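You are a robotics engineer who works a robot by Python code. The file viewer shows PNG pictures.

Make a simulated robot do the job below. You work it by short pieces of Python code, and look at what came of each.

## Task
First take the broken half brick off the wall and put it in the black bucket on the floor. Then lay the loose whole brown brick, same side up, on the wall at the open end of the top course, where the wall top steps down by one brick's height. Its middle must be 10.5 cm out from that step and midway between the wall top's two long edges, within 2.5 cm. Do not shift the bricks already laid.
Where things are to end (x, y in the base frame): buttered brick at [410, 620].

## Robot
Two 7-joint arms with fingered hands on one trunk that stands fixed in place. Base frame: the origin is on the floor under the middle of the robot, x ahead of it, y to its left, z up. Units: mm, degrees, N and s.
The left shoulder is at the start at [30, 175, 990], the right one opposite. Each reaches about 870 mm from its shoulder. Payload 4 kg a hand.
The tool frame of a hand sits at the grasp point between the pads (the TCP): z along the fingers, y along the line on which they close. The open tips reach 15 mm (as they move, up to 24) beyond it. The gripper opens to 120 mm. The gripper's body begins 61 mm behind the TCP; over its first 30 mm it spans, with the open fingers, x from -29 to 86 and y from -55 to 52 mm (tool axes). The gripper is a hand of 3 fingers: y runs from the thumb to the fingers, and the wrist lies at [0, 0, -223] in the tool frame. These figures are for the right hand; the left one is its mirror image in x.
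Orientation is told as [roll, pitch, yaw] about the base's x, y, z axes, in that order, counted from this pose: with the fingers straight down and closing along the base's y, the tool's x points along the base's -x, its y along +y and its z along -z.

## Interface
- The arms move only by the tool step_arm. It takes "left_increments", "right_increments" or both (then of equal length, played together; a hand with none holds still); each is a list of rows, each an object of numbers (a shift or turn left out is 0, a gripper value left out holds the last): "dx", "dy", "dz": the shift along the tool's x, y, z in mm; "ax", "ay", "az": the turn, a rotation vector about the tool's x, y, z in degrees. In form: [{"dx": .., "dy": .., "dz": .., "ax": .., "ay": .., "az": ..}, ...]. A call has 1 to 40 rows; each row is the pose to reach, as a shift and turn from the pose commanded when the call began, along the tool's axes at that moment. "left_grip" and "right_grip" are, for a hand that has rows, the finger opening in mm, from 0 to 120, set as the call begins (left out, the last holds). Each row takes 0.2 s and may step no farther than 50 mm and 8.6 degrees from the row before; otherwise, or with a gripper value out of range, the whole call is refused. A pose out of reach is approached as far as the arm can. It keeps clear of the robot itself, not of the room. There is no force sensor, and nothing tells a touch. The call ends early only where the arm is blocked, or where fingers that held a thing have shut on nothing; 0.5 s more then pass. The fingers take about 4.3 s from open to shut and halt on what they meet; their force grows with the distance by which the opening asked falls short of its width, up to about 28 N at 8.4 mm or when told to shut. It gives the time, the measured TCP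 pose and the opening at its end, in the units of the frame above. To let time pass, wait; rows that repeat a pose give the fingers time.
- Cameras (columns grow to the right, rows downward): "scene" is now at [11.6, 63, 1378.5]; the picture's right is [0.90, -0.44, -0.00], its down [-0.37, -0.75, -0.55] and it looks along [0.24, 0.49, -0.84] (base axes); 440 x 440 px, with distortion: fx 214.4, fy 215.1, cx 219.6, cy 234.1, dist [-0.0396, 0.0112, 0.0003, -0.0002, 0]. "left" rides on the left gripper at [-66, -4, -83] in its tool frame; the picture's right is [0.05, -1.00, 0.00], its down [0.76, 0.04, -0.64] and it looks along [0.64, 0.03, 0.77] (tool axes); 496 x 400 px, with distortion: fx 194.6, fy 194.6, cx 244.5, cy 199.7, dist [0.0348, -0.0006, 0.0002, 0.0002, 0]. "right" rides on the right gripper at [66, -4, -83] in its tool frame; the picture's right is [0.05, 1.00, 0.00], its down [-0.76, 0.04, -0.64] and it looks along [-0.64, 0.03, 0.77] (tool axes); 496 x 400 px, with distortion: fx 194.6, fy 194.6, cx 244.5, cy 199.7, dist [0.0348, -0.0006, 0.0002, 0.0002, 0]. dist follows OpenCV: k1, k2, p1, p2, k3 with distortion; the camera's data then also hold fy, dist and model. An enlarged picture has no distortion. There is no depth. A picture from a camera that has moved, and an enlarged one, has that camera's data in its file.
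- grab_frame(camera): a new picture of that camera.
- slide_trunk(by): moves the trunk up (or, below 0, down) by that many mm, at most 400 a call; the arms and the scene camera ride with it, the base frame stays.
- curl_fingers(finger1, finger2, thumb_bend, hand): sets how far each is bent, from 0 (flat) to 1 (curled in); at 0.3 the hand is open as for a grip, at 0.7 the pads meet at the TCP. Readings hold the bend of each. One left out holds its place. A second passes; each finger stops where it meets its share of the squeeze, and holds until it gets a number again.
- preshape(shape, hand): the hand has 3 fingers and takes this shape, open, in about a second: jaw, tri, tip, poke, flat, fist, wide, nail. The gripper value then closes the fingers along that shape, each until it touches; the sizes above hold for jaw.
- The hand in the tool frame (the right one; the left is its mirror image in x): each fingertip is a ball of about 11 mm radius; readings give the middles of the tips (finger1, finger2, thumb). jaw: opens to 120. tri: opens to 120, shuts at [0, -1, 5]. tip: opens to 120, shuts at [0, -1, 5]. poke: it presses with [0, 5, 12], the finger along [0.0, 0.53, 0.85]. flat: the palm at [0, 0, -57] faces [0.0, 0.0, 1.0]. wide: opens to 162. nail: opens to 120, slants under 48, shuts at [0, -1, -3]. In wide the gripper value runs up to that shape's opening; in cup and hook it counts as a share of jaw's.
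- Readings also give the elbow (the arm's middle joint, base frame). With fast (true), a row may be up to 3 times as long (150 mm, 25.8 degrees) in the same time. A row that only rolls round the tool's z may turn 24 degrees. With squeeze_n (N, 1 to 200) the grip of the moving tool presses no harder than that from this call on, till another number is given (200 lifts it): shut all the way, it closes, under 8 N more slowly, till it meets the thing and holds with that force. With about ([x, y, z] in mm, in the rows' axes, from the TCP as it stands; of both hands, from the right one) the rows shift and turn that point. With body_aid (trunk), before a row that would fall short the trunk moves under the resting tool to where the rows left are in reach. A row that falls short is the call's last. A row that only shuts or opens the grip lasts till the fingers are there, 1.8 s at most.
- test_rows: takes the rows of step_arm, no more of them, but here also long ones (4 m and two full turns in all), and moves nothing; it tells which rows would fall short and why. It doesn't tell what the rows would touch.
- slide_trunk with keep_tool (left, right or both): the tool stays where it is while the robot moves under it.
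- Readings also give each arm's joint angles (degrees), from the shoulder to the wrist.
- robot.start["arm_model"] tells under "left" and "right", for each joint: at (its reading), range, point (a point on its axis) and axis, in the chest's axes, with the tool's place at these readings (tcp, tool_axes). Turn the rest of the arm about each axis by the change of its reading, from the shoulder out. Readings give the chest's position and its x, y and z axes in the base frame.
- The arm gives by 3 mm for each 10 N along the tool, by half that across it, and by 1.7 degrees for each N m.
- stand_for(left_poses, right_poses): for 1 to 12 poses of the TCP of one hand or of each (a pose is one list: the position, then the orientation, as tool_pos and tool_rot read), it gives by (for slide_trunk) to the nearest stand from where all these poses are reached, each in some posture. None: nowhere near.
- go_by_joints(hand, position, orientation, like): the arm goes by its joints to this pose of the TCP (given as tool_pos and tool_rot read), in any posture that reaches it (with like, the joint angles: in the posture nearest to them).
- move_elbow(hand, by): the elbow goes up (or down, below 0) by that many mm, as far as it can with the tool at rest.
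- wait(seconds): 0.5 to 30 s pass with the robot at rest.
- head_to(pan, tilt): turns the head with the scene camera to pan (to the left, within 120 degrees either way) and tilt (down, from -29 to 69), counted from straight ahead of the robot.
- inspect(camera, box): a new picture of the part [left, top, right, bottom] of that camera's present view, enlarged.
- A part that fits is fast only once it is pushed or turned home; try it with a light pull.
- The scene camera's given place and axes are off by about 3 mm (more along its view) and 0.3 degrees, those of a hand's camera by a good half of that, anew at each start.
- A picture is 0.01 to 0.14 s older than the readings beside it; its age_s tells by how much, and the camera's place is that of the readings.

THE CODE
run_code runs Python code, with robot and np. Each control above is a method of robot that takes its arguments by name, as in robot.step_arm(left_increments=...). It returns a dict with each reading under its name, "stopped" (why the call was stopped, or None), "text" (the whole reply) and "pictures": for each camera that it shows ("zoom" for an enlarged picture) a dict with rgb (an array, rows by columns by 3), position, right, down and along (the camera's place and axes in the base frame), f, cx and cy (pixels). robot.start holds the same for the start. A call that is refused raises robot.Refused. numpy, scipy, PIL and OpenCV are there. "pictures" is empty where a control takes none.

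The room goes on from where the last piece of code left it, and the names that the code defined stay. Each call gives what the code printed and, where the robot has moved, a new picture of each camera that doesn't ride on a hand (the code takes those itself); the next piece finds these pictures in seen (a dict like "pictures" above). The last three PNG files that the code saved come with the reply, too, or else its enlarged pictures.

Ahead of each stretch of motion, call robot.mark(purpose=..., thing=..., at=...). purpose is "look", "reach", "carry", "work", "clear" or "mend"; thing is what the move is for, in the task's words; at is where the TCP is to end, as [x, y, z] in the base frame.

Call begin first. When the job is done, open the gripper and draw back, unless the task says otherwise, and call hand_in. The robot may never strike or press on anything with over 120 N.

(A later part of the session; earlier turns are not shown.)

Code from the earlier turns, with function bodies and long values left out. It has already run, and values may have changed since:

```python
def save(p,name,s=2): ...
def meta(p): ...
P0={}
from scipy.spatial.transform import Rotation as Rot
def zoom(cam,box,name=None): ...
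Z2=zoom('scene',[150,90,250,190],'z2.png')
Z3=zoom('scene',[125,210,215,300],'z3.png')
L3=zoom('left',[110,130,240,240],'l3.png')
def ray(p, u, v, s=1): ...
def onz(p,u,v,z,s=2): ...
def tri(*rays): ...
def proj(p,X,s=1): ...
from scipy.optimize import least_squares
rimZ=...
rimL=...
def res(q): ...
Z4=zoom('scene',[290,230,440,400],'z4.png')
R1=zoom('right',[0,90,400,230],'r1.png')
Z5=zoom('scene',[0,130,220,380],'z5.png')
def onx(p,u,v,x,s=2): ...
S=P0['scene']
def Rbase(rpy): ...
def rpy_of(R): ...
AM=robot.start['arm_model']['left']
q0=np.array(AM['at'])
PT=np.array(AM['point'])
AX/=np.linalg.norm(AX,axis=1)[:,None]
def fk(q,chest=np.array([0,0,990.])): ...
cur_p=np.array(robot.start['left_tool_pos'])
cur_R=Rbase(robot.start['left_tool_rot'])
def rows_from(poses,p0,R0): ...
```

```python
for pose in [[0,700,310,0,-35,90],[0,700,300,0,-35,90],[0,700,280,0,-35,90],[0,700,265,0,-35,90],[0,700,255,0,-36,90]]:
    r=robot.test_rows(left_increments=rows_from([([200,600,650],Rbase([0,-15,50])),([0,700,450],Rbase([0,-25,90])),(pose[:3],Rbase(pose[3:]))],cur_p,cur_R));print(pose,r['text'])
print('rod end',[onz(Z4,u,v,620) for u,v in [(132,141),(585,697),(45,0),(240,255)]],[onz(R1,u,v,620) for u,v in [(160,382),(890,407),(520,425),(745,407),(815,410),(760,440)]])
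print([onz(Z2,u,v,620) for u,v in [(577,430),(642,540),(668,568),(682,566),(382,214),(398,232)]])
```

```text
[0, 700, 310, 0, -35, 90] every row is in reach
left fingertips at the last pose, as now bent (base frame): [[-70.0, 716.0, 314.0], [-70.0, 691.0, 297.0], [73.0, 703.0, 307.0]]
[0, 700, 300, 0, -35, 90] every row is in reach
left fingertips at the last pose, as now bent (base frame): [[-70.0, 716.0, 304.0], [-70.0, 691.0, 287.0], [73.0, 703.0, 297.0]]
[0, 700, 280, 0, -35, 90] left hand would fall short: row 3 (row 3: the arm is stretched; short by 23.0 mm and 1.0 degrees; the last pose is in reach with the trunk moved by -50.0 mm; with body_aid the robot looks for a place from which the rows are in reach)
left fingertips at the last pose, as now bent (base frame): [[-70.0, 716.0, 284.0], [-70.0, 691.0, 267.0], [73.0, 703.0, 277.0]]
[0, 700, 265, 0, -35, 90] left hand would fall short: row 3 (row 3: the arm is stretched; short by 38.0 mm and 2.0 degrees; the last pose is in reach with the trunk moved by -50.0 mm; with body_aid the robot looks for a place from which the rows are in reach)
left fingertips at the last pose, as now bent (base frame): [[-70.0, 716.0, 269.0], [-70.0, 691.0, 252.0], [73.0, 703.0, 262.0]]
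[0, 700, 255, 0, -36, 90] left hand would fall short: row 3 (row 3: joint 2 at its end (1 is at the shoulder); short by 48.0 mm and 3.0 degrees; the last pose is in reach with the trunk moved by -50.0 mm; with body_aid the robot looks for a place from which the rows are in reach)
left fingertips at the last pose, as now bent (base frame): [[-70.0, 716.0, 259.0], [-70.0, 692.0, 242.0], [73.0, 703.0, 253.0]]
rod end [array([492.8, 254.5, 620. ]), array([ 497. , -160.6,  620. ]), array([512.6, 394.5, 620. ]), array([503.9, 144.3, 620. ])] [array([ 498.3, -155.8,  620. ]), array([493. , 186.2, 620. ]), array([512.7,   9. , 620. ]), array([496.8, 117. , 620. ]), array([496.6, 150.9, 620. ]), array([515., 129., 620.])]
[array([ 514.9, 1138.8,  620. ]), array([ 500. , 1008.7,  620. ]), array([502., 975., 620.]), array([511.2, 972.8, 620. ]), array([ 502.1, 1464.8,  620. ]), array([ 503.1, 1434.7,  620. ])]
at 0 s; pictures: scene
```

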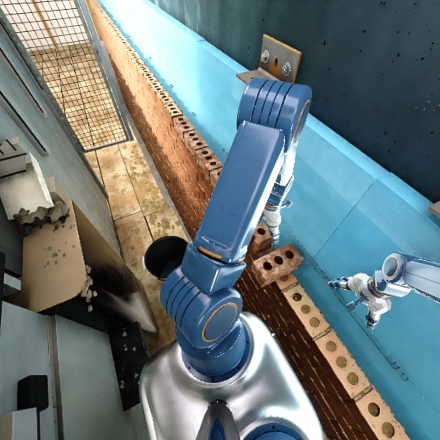

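```python
from scipy.interpolate import PchipInterpolator, CubicSpline
cmd={'p':np.array([378.5,411.3,711.0]),'rpy':np.array([0.,0.,0.])}
def plan(wps,vmax=35.,amax=6.,nmin=4,start=None,ramp=0.3):
    # smooth path through waypoints [x,y,z,r,p,y]; vmax mm per row, amax deg per row
    s0=np.r_[cmd['p'],cmd['rpy']] if start is None else np.array(start,float)
    Wp=np.array([s0]+[np.array(w,float) for w in wps])
    def cost(A):
        R=Rot.from_euler('xyz',A[:,3:],degrees=True)
        return np.maximum(np.linalg.norm(np.diff(A[:,:3],axis=0),axis=1)/vmax,np.degrees((R[:-1].inv()*R[1:]).magnitude())/amax)
    t=np.r_[0,np.cumsum(cost(Wp)+1e-6)]
    f=PchipInterpolator(t,Wp); tt=np.linspace(0,t[-1],600); D=f(tt)
    c=np.r_[0,np.cumsum(cost(D)+1e-9)]
    n=max(nmin,int(np.ceil(c[-1]/(1-ramp))))
    u=np.linspace(0,1,1001); v=np.clip(np.minimum(u,1-u)/ramp,0,1); v=0.5-0.5*np.cos(np.pi*v); v=0.12+0.88*v; S_=np.cumsum(v); S_=(S_-S_[0])/(S_[-1]-S_[0])
    k=np.interp(np.arange(1,n+1)/n,u,S_)*c[-1]
    return f(np.interp(k,c,tt))
def torows(path): return rows_from([(w[:3],Rbase(w[3:])) for w in path],cmd['p'],Rbase(cmd['rpy']))
def show(r):
    print({k:r.get(k) for k in ['stopped','time','left_tool_pos','left_tool_rot','left_grip_width','left_bend','left_fingertips','left_joint angles','left_elbow','chest position']})
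def run(path,**kw):
    r=robot.step_arm(left_increments=torows(path),**kw)
    cmd['p']=np.array(path[-1][:3],float);cmd['rpy']=np.array(path[-1][3:],float)
    show(r)
    if r['stopped']: print(r['text'])
    return r
def grab(c,name=None):
    p=robot.grab_frame(camera=c)['pictures'][c]
    if name: save(p,name)
    return p
robot.mark(purpose='reach',thing='broken half brick',at=[402,456.5,564])
r=robot.slide_trunk(by=-50);show(r)
cmd['p']=cmd['p']+[0,0,-50]
path=plan([[392,455.5,622,0,-12,5],[402,456.5,564,0,-15,5]],vmax=22,amax=5);print(path)
r=run(path)
La=grab('left','la.png'); Za=zoom('scene',[220,190,310,280],'za.png')
```

```text
{'stopped': None, 'time': 1.2, 'left_tool_pos': [378.7, 411.7, 662.6], 'left_tool_rot': [0.0, 0.2, 0.0], 'left_grip_width': 119.9, 'left_bend': [0.3, 0.3, 0.3], 'left_fingertips': [[-15.3, 71.2, 4.9], [15.0, 71.0, 5.0], [-0.1, -72.4, 3.3]], 'left_joint angles': [15.9, 36.2, -24.2, 110.3, -6.0, 24.6, 60.8], 'left_elbow': [239.4, 330.7, 1149.4], 'chest position': [0.4, -0.4, 940.2]}
[[379.4 415.4 659.2   0.   -1.    0.5]
 [382.3 428.  652.8   0.   -4.1   1.9]
 [386.6 444.5 641.2   0.   -8.3   3.8]
 [391.4 455.2 624.4   0.  -11.7   5. ]
 [395.9 456.1 604.    0.  -13.6   5. ]
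 [399.3 456.4 583.6   0.  -14.7   5. ]
 [401.4 456.5 568.8   0.  -15.    5. ]
 [402.  456.5 564.    0.  -15.    5. ]]
{'stopped': None, 'time': 3.3, 'left_tool_pos': [404.4, 454.8, 567.4], 'left_tool_rot': [-0.3, -15.2, 4.9], 'left_grip_width': 119.5, 'left_bend': [0.3, 0.3, 0.25], 'left_fingertips': [[-15.3, 71.2, 4.9], [15.0, 71.0, 5.0], [0.6, -74.1, 1.7]], 'left_joint angles': [40.6, 47.3, -5.6, 104.7, 0.1, 2.9, 48.5], 'left_elbow': [228.8, 411.2, 1066.8], 'chest position': [-0.5, -0.4, 941.3]}
at 3 s; pictures: scene, la.png, za.png
```

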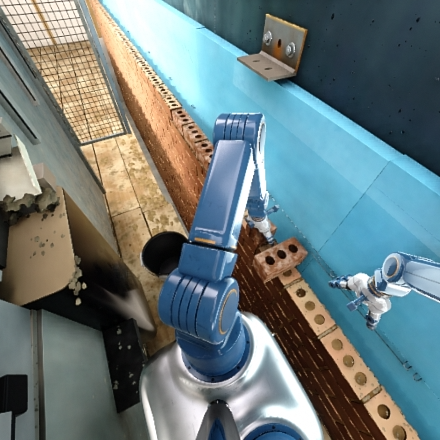

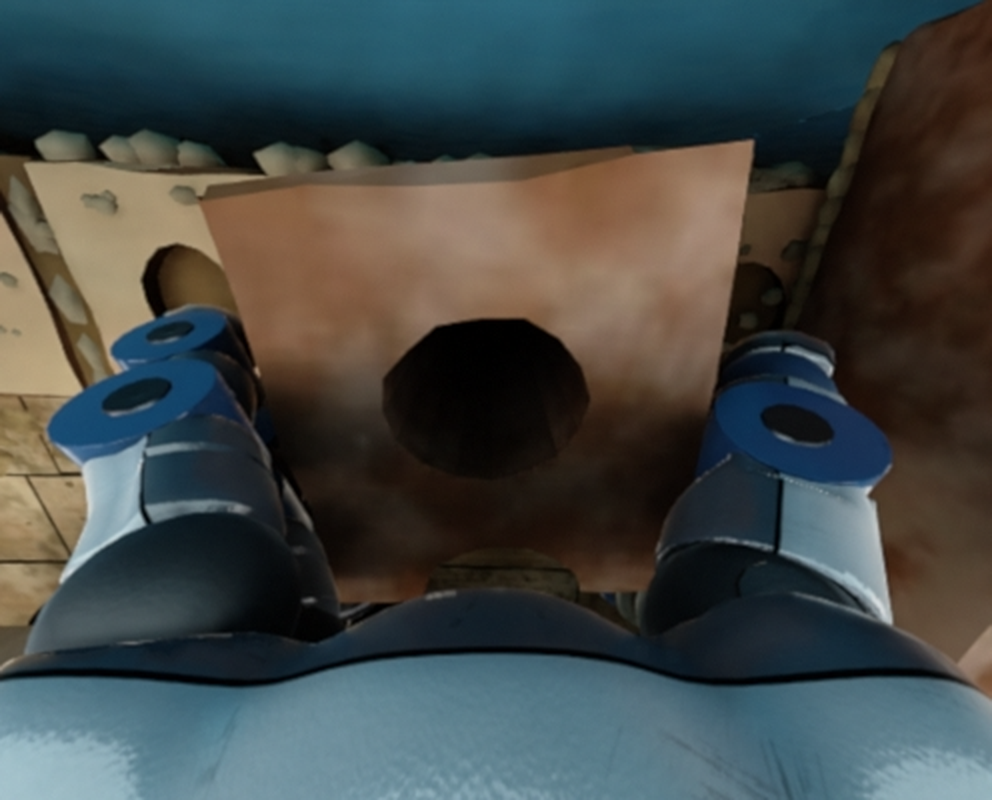

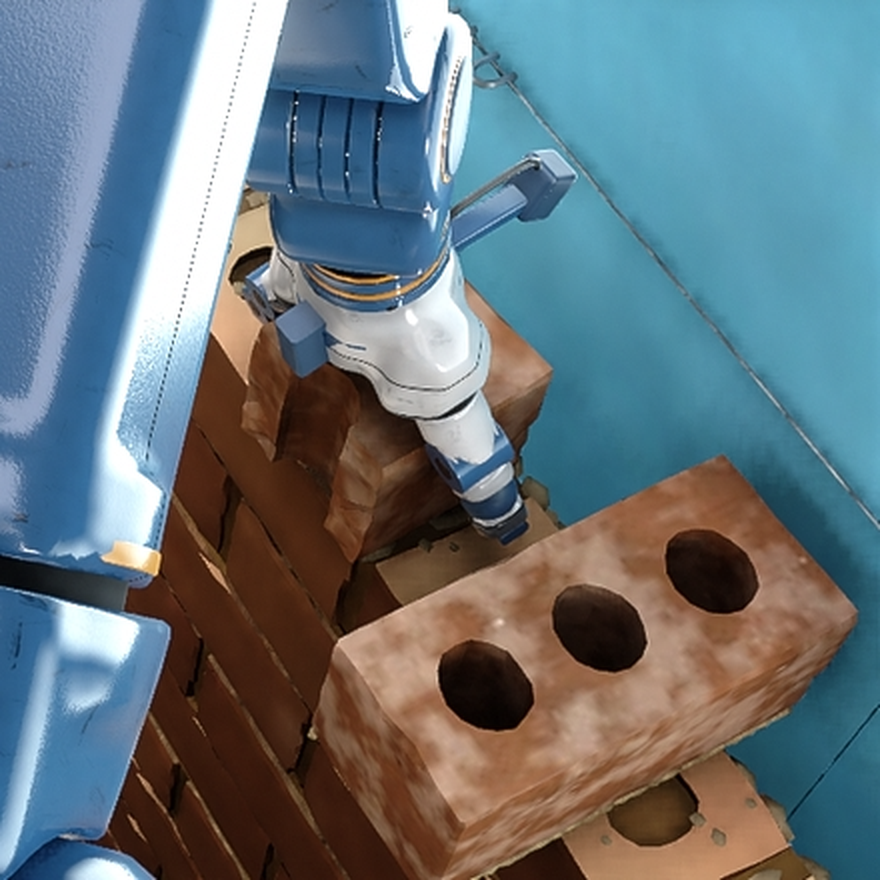

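```python
Zr=zoom('scene',[322,262,398,338],'zr.png')
Ra=zoom('right',[50,140,200,320],'ra.png')
Rb=zoom('right',[310,130,470,320],'rb.png')
print(r['text'])
```

```text
time: 3.3
left_tool_pos: [404.4, 454.8, 567.4]
left_tool_rot: [-0.3, -15.2, 4.9]
left_grip_width: 119.5
left_shape: jaw
left_bend: [0.3, 0.3, 0.25]
left_fingertips: [[-15.3, 71.2, 4.9], [15.0, 71.0, 5.0], [0.6, -74.1, 1.7]]
left_joint angles: [40.6, 47.3, -5.6, 104.7, 0.1, 2.9, 48.5]
left_elbow: [228.8, 411.2, 1066.8]
right_tool_pos: [445.0, 43.2, 697.3]
right_tool_rot: [0.0, 0.0, -0.1]
right_grip_width: 120.1
right_shape: jaw
right_bend: [0.3, 0.3, 0.3]
right_fingertips: [[14.7, 70.3, 5.1], [-14.9, 70.9, 4.9], [-0.5, -72.5, 2.9]]
right_joint angles: [-28.8, 54.4, -4.2, 99.1, -24.0, 38.1, -43.5]
right_elbow: [285.5, -99.1, 1140.8]
left joints allow a turn about the tool's z of: [290.0, -200.0]
trunk travel left (down, up): [-2.0, 538.0]
chest position: [-0.5, -0.4, 941.3]
chest axes: [[1.0, 0.0, 0.0002], [0.0, 1.0, 0.0008], [-0.0002, -0.0008, 1.0]]
head pan, tilt: [63.7, 56.8]
at 3 s; pictures: zr.png, ra.png, rb.png
```

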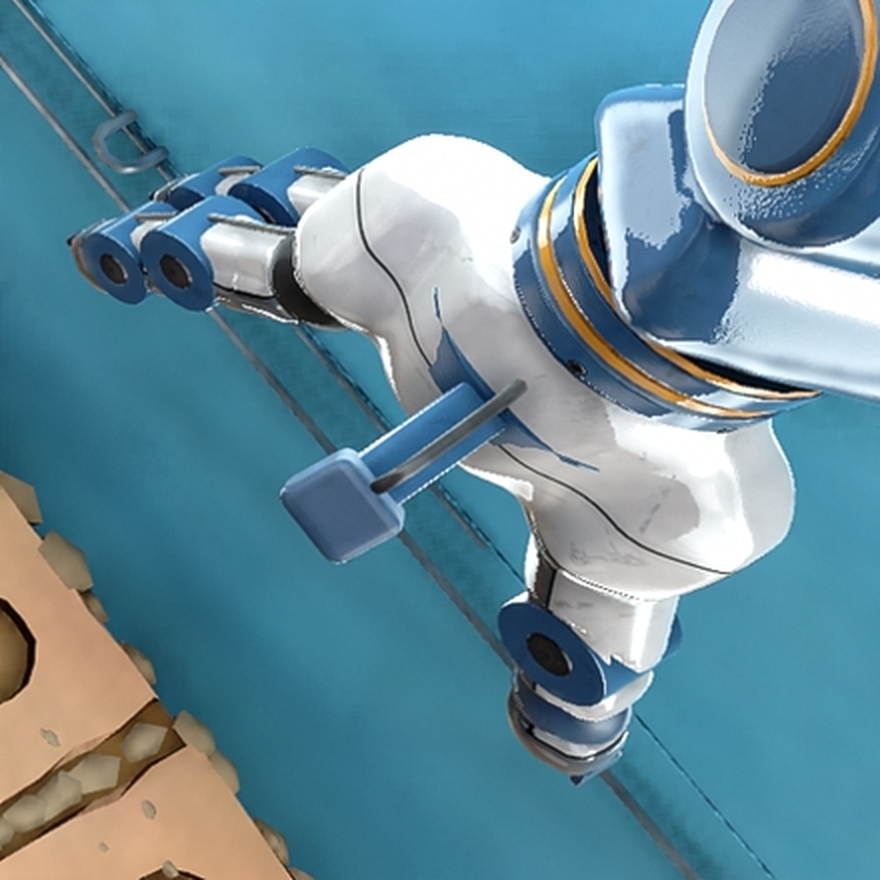

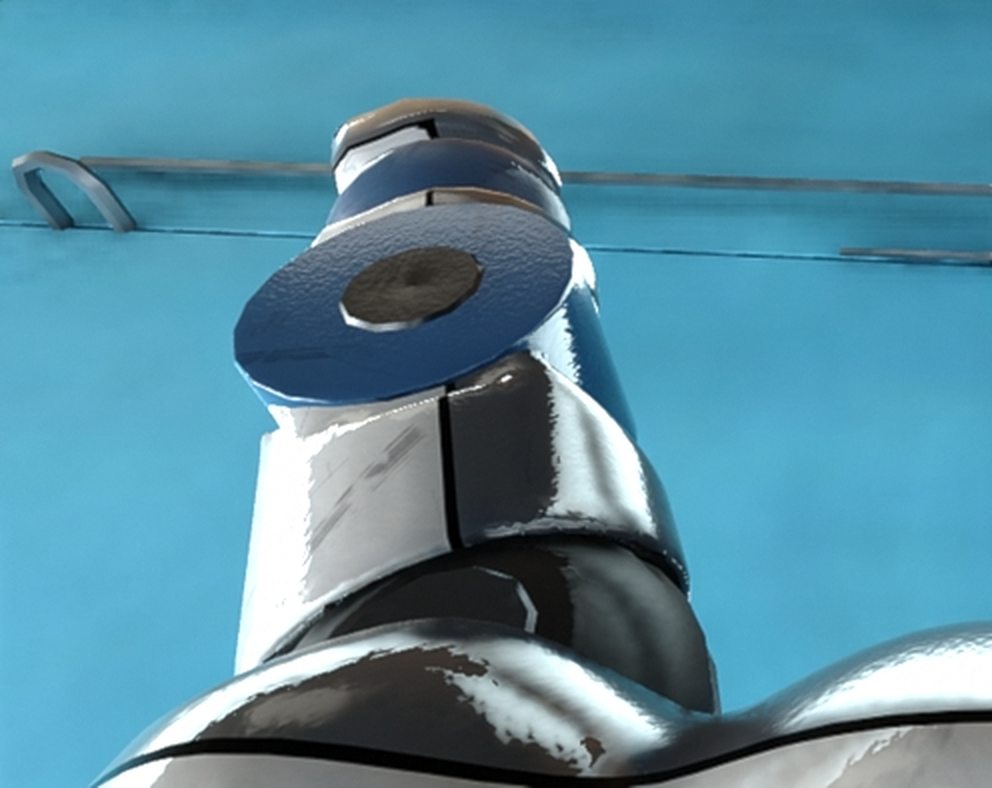

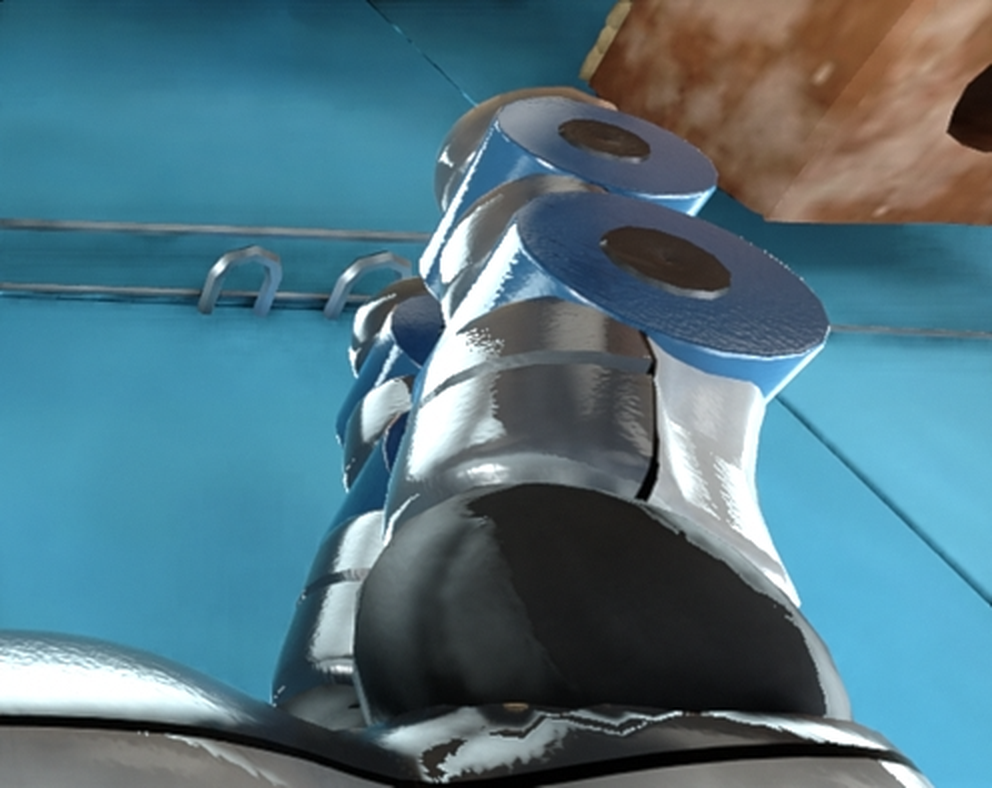

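```python
Rr=Rbase(r['right_tool_rot']);pr=np.array(r['right_tool_pos'])
for n,a,b in [('f mid',(Zr,174,272),(Rb,665,260)),('f dist',(Zr,113,270),(Rb,603,139)),('thumb mid',(Zr,550,656),(Ra,412,285))]:
    X,e=tri(ray(*a,2),ray(*b,2));print(n,Rr.inv().apply(X-pr),e)
def toolx(p,u,v,x):
    o,d=ray(p,u,v,2);o=Rr.inv().apply(o-pr);d=Rr.inv().apply(d);return o+d*(x-o[0])/d[0]
print([toolx(Rb,u,v,28) for u,v in [(665,260),(518,228),(828,325),(603,139),(497,115),(717,175)]])
print([toolx(Ra,u,v,14) for u,v in [(412,285),(236,335),(572,255),(440,620)]])
print('half now',[onz(La,u,v,590) for u,v in [(200,198),(752,141),(486,398)]])
```

```text
f mid [ 27.1  59.  -28.3] [1.1, 1.1]
f dist [26.  68.6 -4.9] [1.1, 1.1]
thumb mid [ 12.5 -54.8 -25.8] [0.8, 0.8]
[array([ 28. ,  56. , -31.5]), array([ 28. ,  45.7, -27.7]), array([ 28. ,  63.6, -38.9]), array([ 28. ,  63.5, -11.1]), array([28. , 54.7, -6.9]), array([ 28. ,  70.9, -17.2])]
[array([ 14. , -52.6, -28.4]), array([ 14. , -62.9, -35.1]), array([ 14. , -40.9, -23.6]), array([ 14. , -35.7, -58. ])]
half now [array([446.2, 505.6, 590. ]), array([457. , 415.7, 590. ]), array([410.9, 456.4, 590. ])]
at 3 s; pictures: none, as the robot has not moved
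```

```python
robot.mark(purpose='reach',thing='broken half brick',at=[405,456.5,575])
path=np.array([[404,456.5,571,0,-15,5]]+[[405,456.5,575,0,-15,5]]*6,float)
r=run(path,left_grip=0)
Lb=grab('left','lb.png'); Zb=zoom('scene',[230,200,300,270],'zb.png')
```

```text
{'stopped': None, 'time': 5.2, 'left_tool_pos': [405.4, 458.8, 575.2], 'left_tool_rot': [0.1, -15.0, 4.9], 'left_grip_width': 108.1, 'left_bend': [0.43, 0.32, 0.31], 'left_fingertips': [[-15.3, 50.7, 5.4], [15.4, 67.3, 5.8], [0.0, -67.8, 5.0]], 'left_joint angles': [39.6, 46.2, -6.5, 105.0, 0.4, 3.5, 48.8], 'left_elbow': [231.9, 406.3, 1074.2], 'chest position': [0.7, 0.3, 940.3]}
at 5 s; pictures: scene, lb.png, zb.png
```

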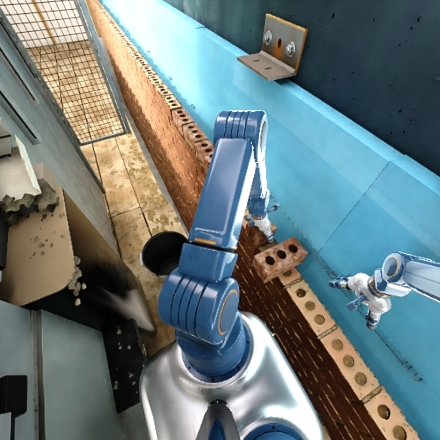

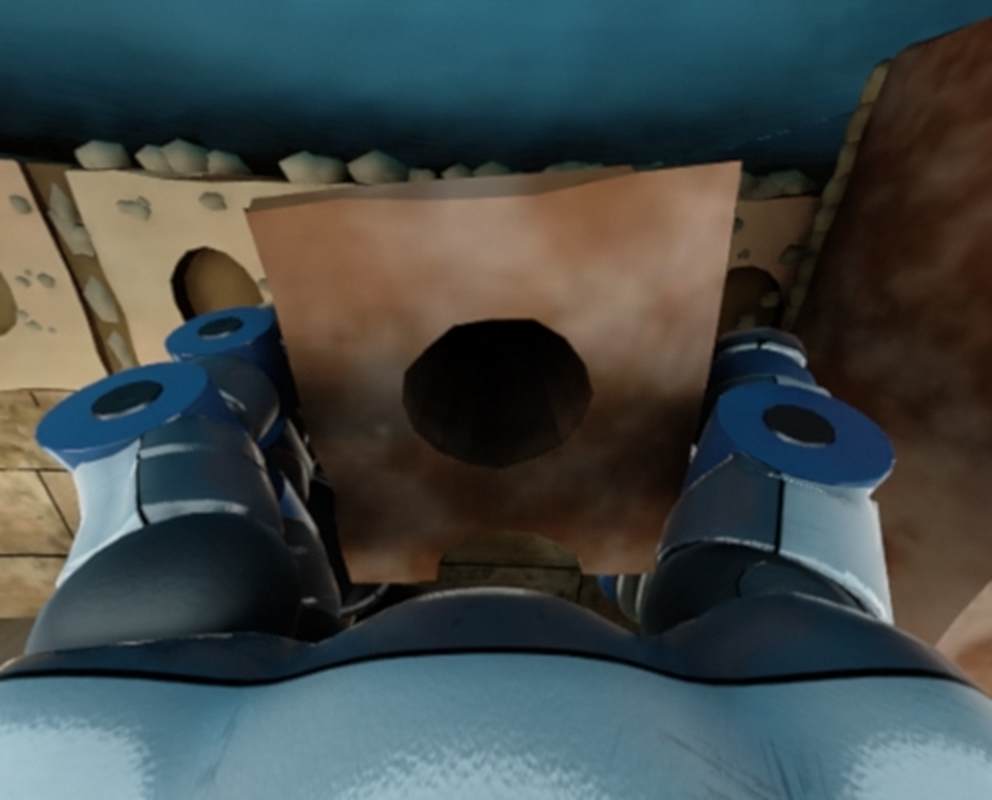

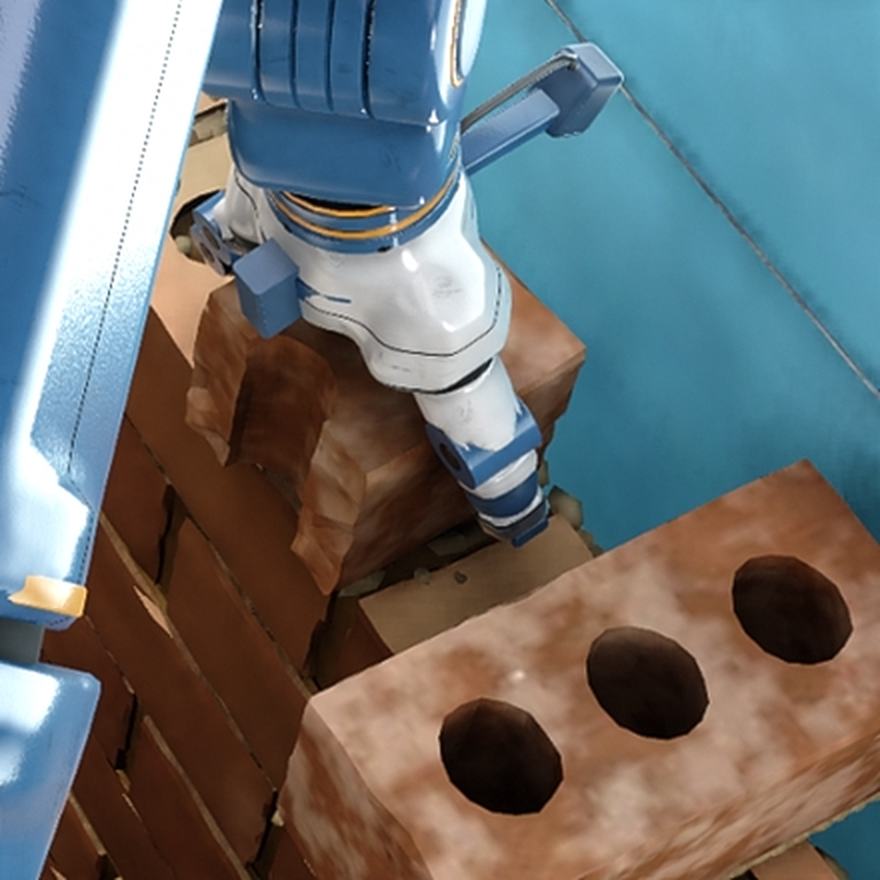

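```python
g=robot.grab_frame(camera='left');print(g['text'])
Lc=zoom('left',[0,130,200,330],'lc.png')
Ld=zoom('left',[290,130,480,330],'ld.png')
Zc=zoom('scene',[245,215,285,255],'zc.png')
print([onz(Lb,u,v,590) for u,v in [(246,210),(741,161),(498,392),(351,582)]])
```

```text
taken
[array([446.5, 504.2, 590. ]), array([457.1, 414.9, 590. ]), array([411.3, 455.4, 590. ]), array([348.4, 496.1, 590. ])]
at 5 s; pictures: lc.png, ld.png, zc.png
```

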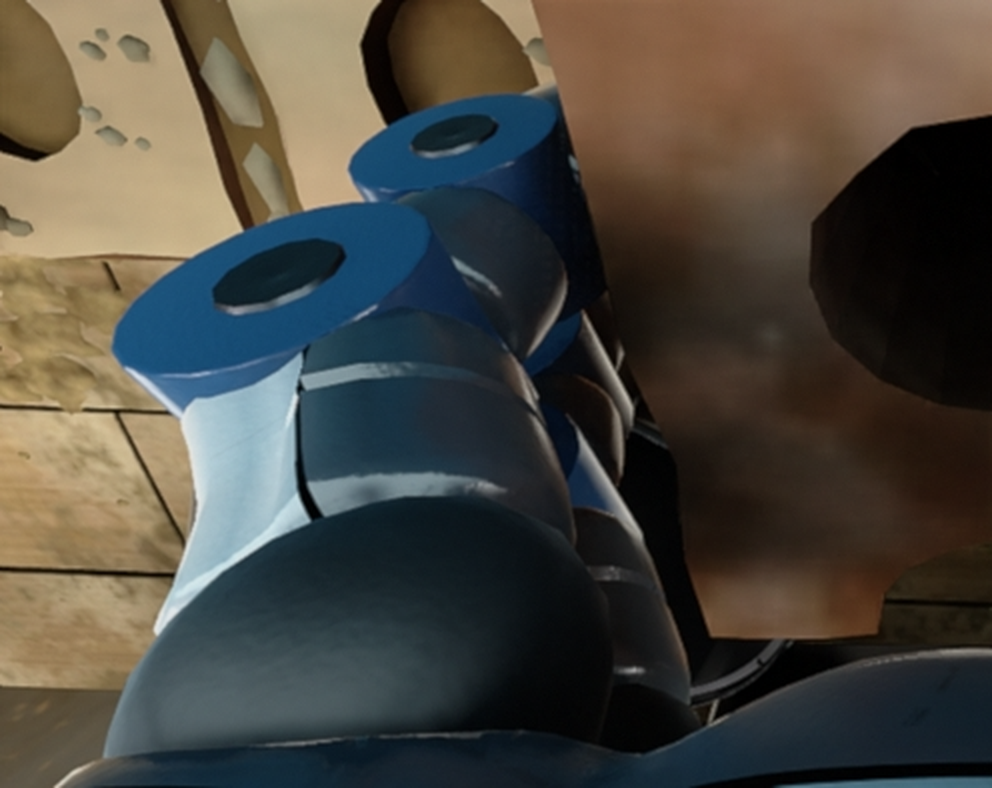

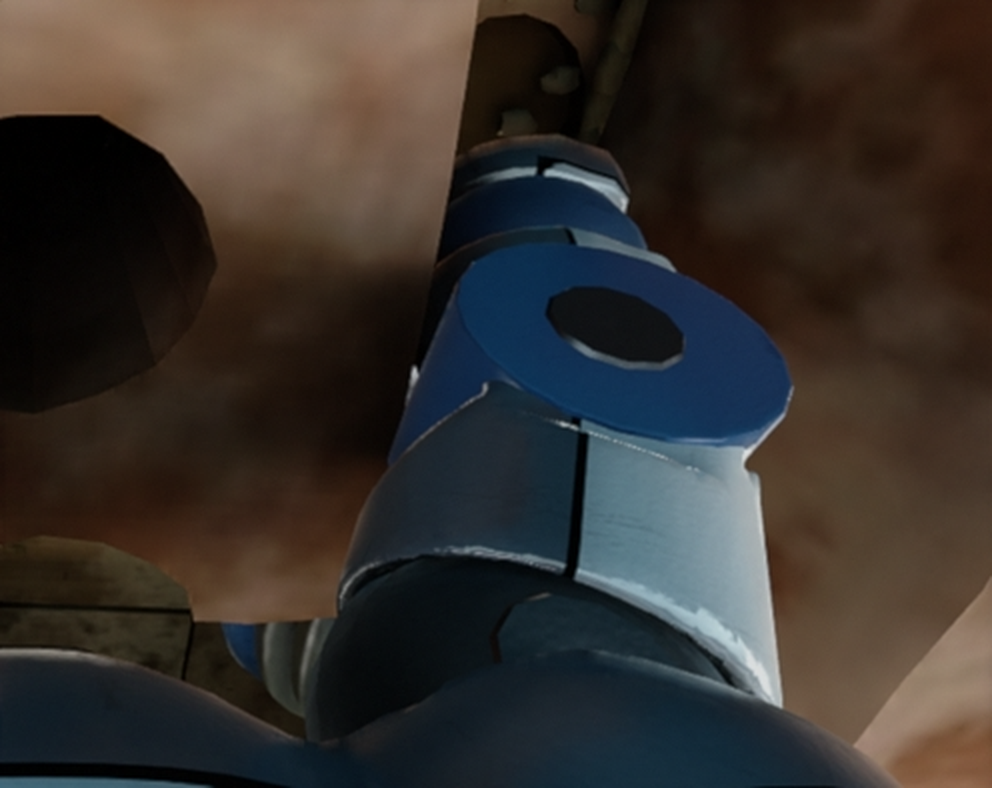

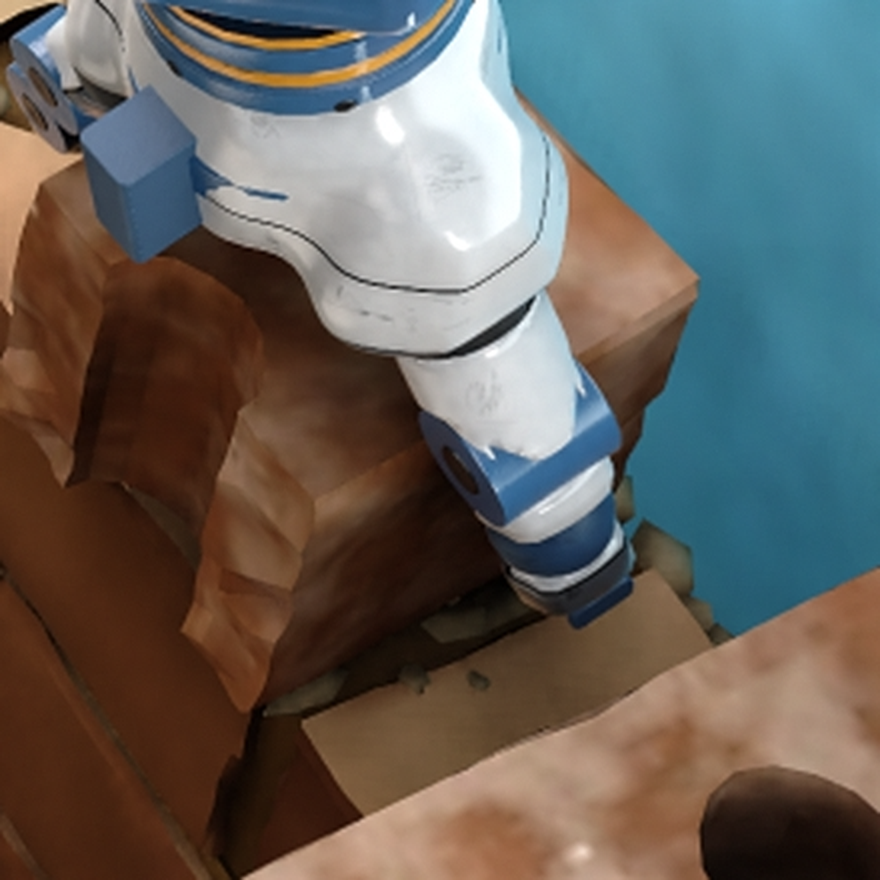

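```python
r=robot.wait(seconds=1.0);show(r)
Lb=grab('left','lb.png')
```

```text
{'stopped': None, 'time': 6.2, 'left_tool_pos': [404.6, 457.7, 576.8], 'left_tool_rot': [0.4, -15.0, 5.0], 'left_grip_width': 106.5, 'left_bend': [0.43, 0.4, 0.32], 'left_fingertips': [[-15.3, 50.7, 5.4], [14.6, 53.8, 10.5], [0.1, -57.6, 7.4]], 'left_joint angles': [38.9, 46.2, -7.1, 105.3, 0.6, 2.9, 49.1], 'left_elbow': [231.5, 402.9, 1077.2], 'chest position': [0.7, 0.2, 940.3]}
at 6 s; pictures: scene, lb.png
```

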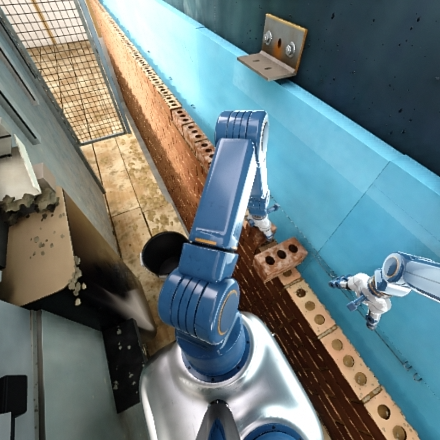

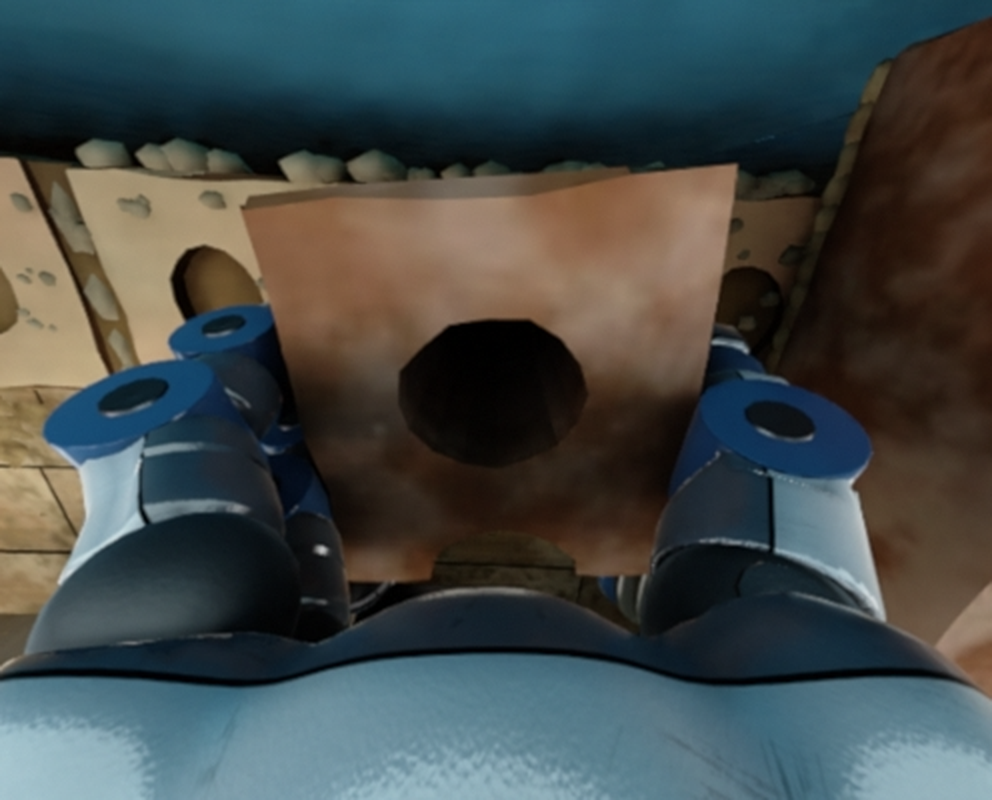

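```python
robot.mark(purpose='carry',thing='broken half brick',at=[0,700,265])
path=plan([[402,457,615,0,-15,5]],vmax=12)
r=run(path)
Le=grab('left','le.png'); Ze=zoom('scene',[225,190,305,270],'ze.png')
```

```text
{'stopped': None, 'time': 7.4, 'left_tool_pos': [401.8, 458.4, 615.4], 'left_tool_rot': [0.0, -15.0, 5.0], 'left_grip_width': 106.6, 'left_bend': [0.43, 0.4, 0.32], 'left_fingertips': [[-15.3, 50.7, 5.4], [14.6, 53.8, 10.5], [0.1, -57.6, 7.4]], 'left_joint angles': [37.3, 39.9, -8.0, 108.5, 0.9, 6.4, 49.1], 'left_elbow': [219.0, 398.9, 1112.7], 'chest position': [1.2, 0.7, 940.2]}
at 7 s; pictures: scene, le.png, ze.png
```

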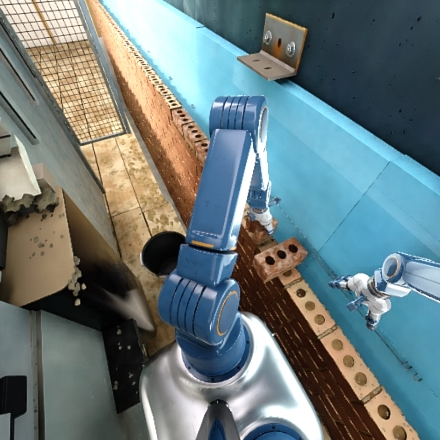

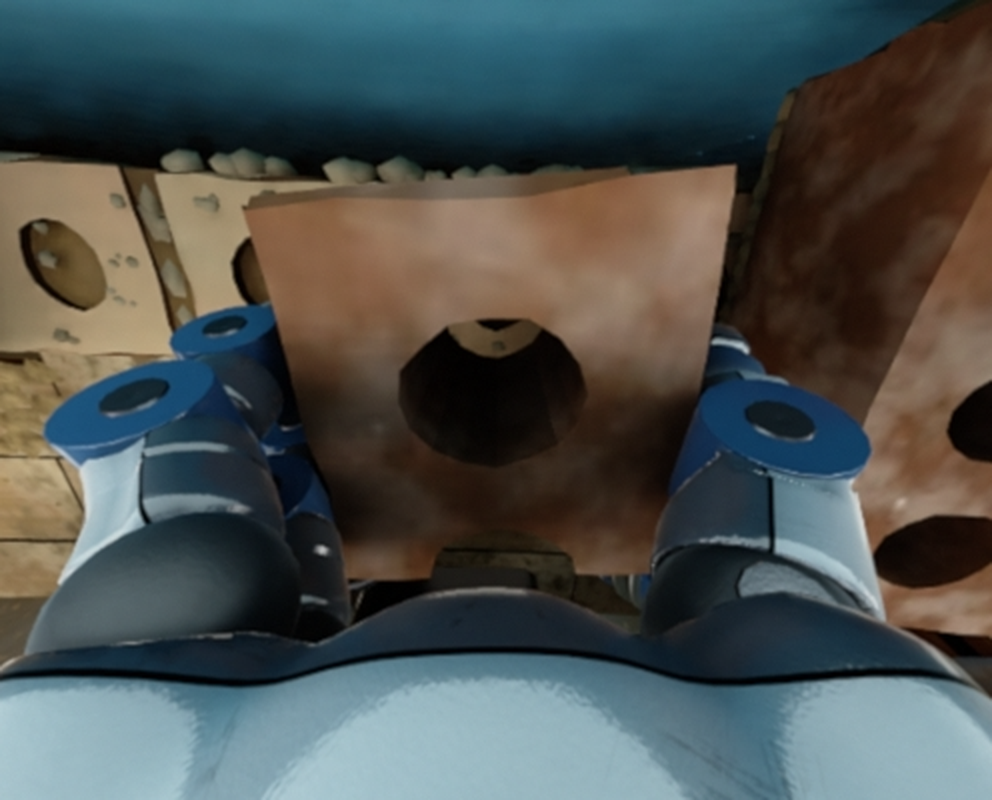

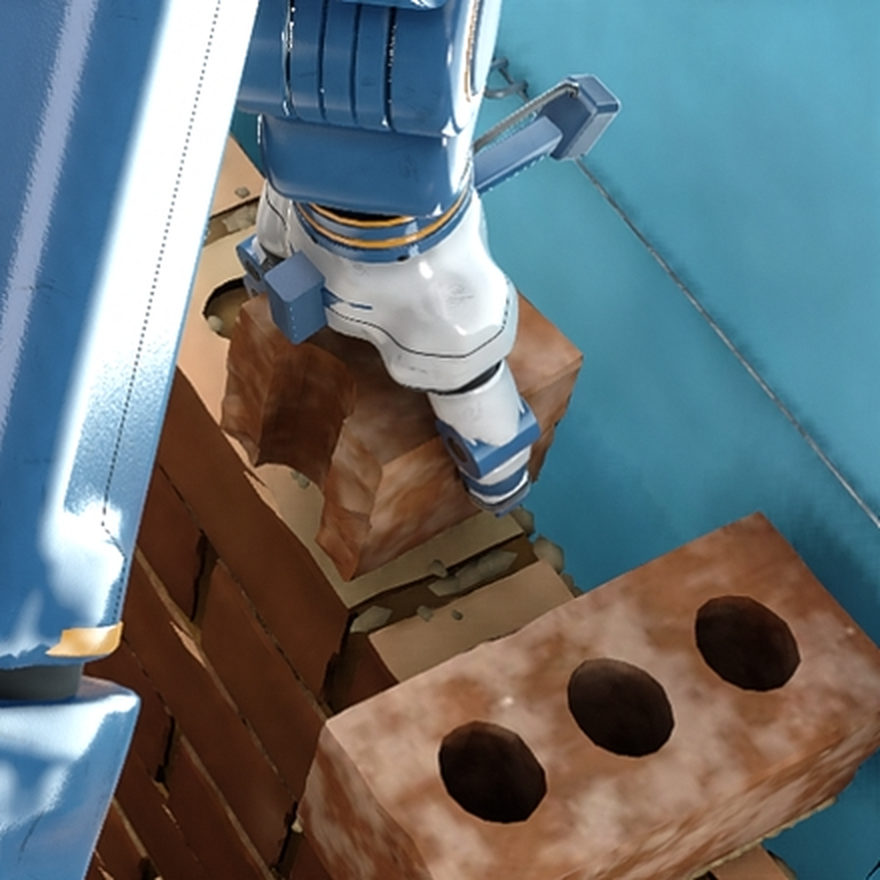

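```python
path=plan([[290,515,612,0,-16,25],[110,635,530,0,-20,65],[0,697,400,0,-25,90]],vmax=40,amax=6)
full=np.vstack([path,[[0,700,330,0,-30,90],[0,700,280,0,-33,90],[0,700,265,0,-34,90],[0,700,258,0,-34,90],[0,700,250,0,-35,90]]])
t=robot.test_rows(left_increments=torows(full));print(len(path),t['text'])
t=robot.test_rows(left_increments=torows(path));print(t['text'])
if 'every row is in reach' in t['text']:
    r=run(path)
    Lf=grab('left','lf.png'); Zf=zoom('scene',[120,205,220,305],'zf.png'); Zg=zoom('scene',[190,150,280,240],'zg.png')
```

```text
21 every row is in reach
left fingertips at the last pose, as now bent (base frame): [[-51.0, 716.0, 255.0], [-53.0, 694.0, 234.0], [58.0, 705.0, 245.0]]
every row is in reach
left fingertips at the last pose, as now bent (base frame): [[-51.0, 713.0, 402.0], [-53.0, 688.0, 385.0], [58.0, 701.0, 394.0]]
{'stopped': None, 'time': 12.8, 'left_tool_pos': [-0.7, 698.3, 401.2], 'left_tool_rot': [0.4, -24.9, 89.6], 'left_grip_width': 105.5, 'left_bend': [0.44, 0.41, 0.33], 'left_fingertips': [[-15.3, 49.3, 6.3], [14.2, 50.4, 9.5], [0.3, -59.1, 6.4]], 'left_joint angles': [99.7, 71.5, 10.0, 77.3, 9.6, -13.4, 69.1], 'left_elbow': [-19.0, 501.5, 896.8], 'chest position': [-0.5, 0.1, 939.2]}
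at 13 s; pictures: scene, lf.png, zf.png, zg.png
```

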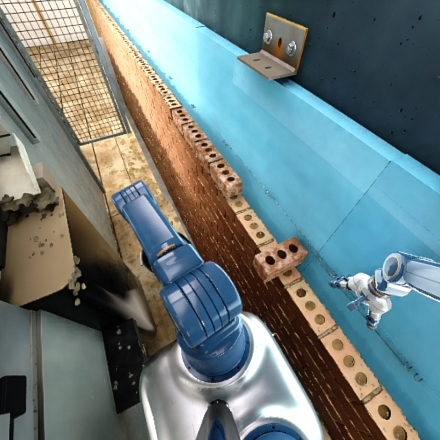

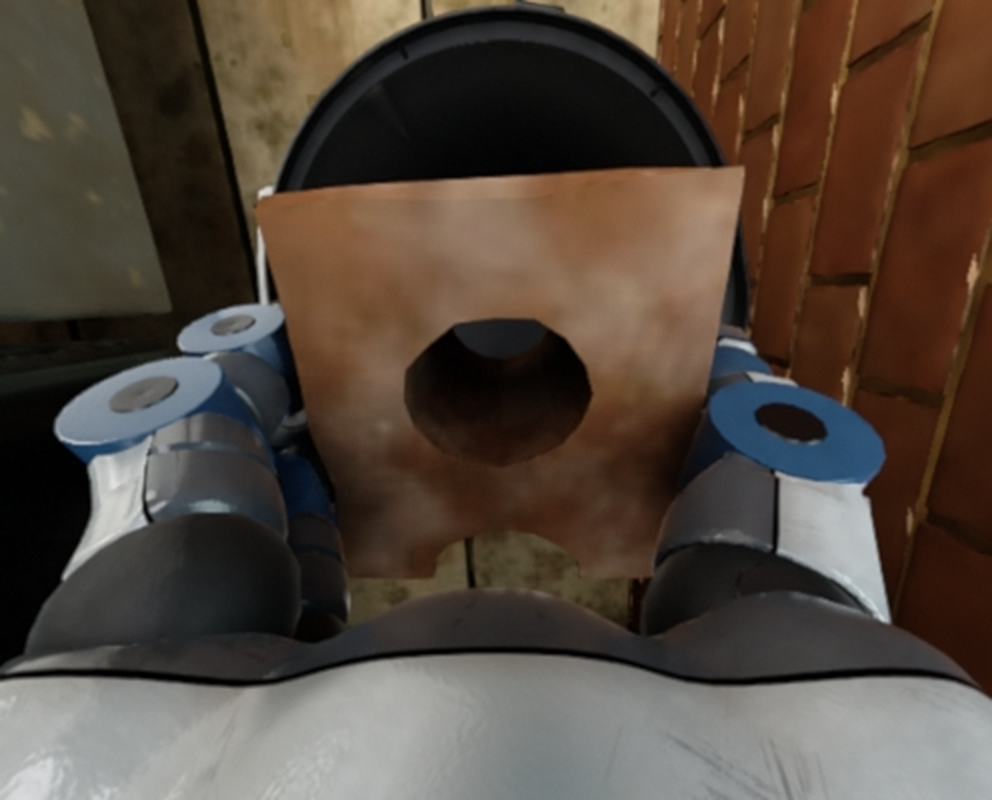

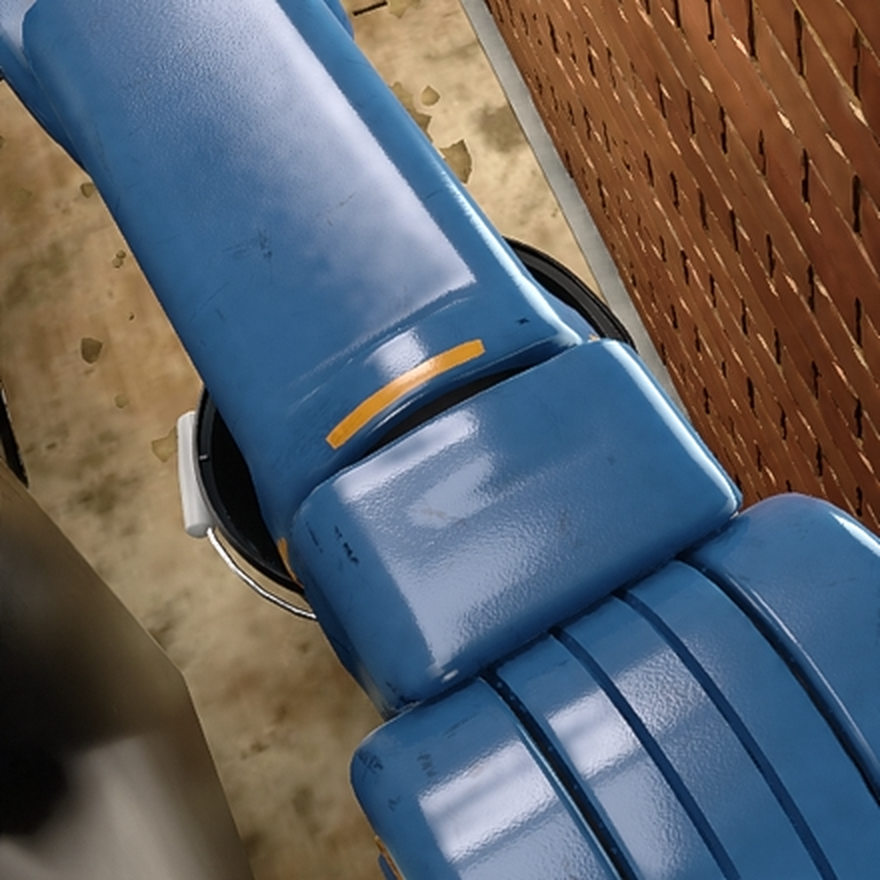

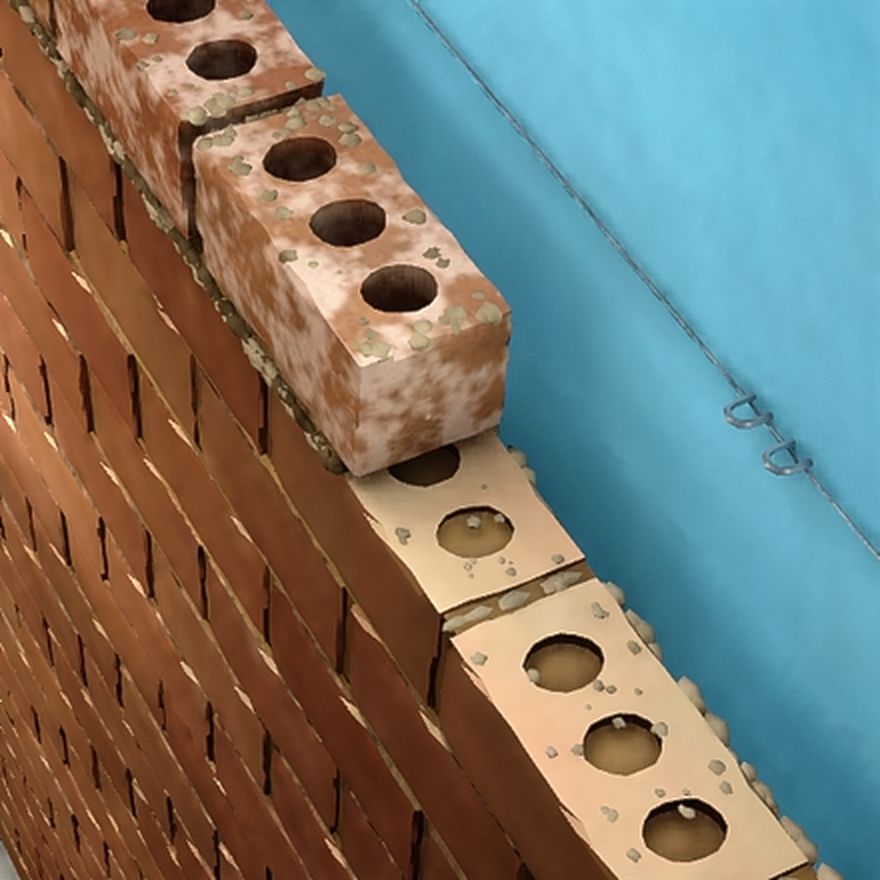

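```python
rimF=[(275,185),(298,125),(340,72),(400,28),(500,4),(590,18),(650,58),(700,115),(724,162),(748,280)]
def res(q):
    return [np.hypot(*(onz(p,u,v,q[2])[:2]-q[:2]))-q[3] for p,pts in((Z3,rimZ),(L3,rimL),(Lf,rimF)) for u,v in pts]
s=least_squares(res,[0,720,257,140]);print(s.x,np.array(s.fun))
print('step top',onz(Zg,360,367,600),onz(Zg,511,315,600),'bottom',onz(Zg,357,477,523),onz(Zg,499,425,523), tri(ray(Zg,357,477,2),ray(P0['left'],22,238,2)))
print('edges',[onz(Zg,u,v,513) for u,v in [(346,481),(441,612),(451,636),(583,558),(596,578),(497,432),(806,862),(612,878)]])
print('ties',[onz(Zg,u,v,620) for u,v in [(725,412),(757,397),(765,462),(810,466)]])
for pose in [[0,700,245,0,-36,90],[0,700,240,0,-36,90],[0,695,240,0,-36,90],[0,690,235,0,-36,90],[0,685,230,0,-35,90],[0,690,240,0,-33,90],[0,690,245,0,-30,90],[0,690,250,0,-25,90]]:
    t=robot.test_rows(left_increments=torows(plan([pose],vmax=25)));print(pose,t['text'].split('\n')[0])
Zw=zoom('scene',[245,225,315,295],'zw.png')
```

```text
[  1.2 719.9 258.6 141.3] [-1.3  0.4  1.5 -0.6 -2.5 -3.3 -3.9 -4.2  0.   0.5 -0.4 -0.4 -0.8 -1.7
  0.2  7.   3.7  0.3  0.  -3.5 -3.3 -0.7  0.   1.3  3.1  2.8 -0.1  0.9
  0.4  0.4 -0.2  0.8 -0.6 -0.6 -0.2  5.1]
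step top [369.9 712.5 600. ] [453.7 711.3 600. ] bottom [370.  711.3 523. ] [454.1 710.8 523. ] (array([370.6, 712.7, 524. ]), [1.8, 1.8])
edges [array([368. , 719.4, 513. ]), array([370.6, 620.2, 513. ]), array([367.8, 604.6, 513. ]), array([452.5, 619.1, 513. ]), array([451.6, 604.8, 513. ]), array([456.1, 714.9, 513. ]), array([451.2, 415.7, 513. ]), array([366.3, 447.9, 513. ])]
ties [array([499.3, 593.4, 620. ]), array([518. , 594.9, 620. ]), array([498.6, 558.7, 620. ]), array([515.7, 547.5, 620. ])]
[0, 700, 245, 0, -36, 90] left hand would fall short: row 9 (row 9: joint 2 at its end (1 is at the shoulder); short by 5.0 mm and 0.0 degrees; no clear posture reaches the last pose from here; with body_aid the robot looks for a place from which the rows are in reach)
[0, 700, 240, 0, -36, 90] left hand would fall short: row 9, 10 (row 9: joint 2 at its end (1 is at the shoulder); short by 6.0 mm and 0.0 degrees; no clear posture reaches the last pose from here; with body_aid the robot looks for a place from which the rows are in reach)
[0, 695, 240, 0, -36, 90] left hand would fall short: row 9, 10 (row 9: the arm is stretched; short by 3.0 mm and 0.0 degrees; no clear posture reaches the last pose from here; with body_aid the robot looks for a place from which the rows are in reach)
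[0, 690, 235, 0, -36, 90] left hand would fall short: row 9, 10 (row 9: joint 2 at its end (1 is at the shoulder); short by 4.0 mm and 0.0 degrees; no clear posture reaches the last pose from here; with body_aid the robot looks for a place from which the rows are in reach)
[0, 685, 230, 0, -35, 90] left hand would fall short: row 9, 10 (row 9: joint 2 at its end (1 is at the shoulder); short by 5.0 mm and 0.0 degrees; no clear posture reaches the last pose from here; with body_aid the robot looks for a place from which the rows are in reach)
[0, 690, 240, 0, -33, 90] left hand would fall short: row 10 (row 10: joint 2 at its end (1 is at the shoulder); short by 4.0 mm and 0.0 degrees; no clear posture reaches the last pose from here; with body_aid the robot looks for a place from which the rows are in reach)
[0, 690, 245, 0, -30, 90] every row is in reach
[0, 690, 250, 0, -25, 90] every row is in reach
at 13 s; pictures: scene, zw.png
```

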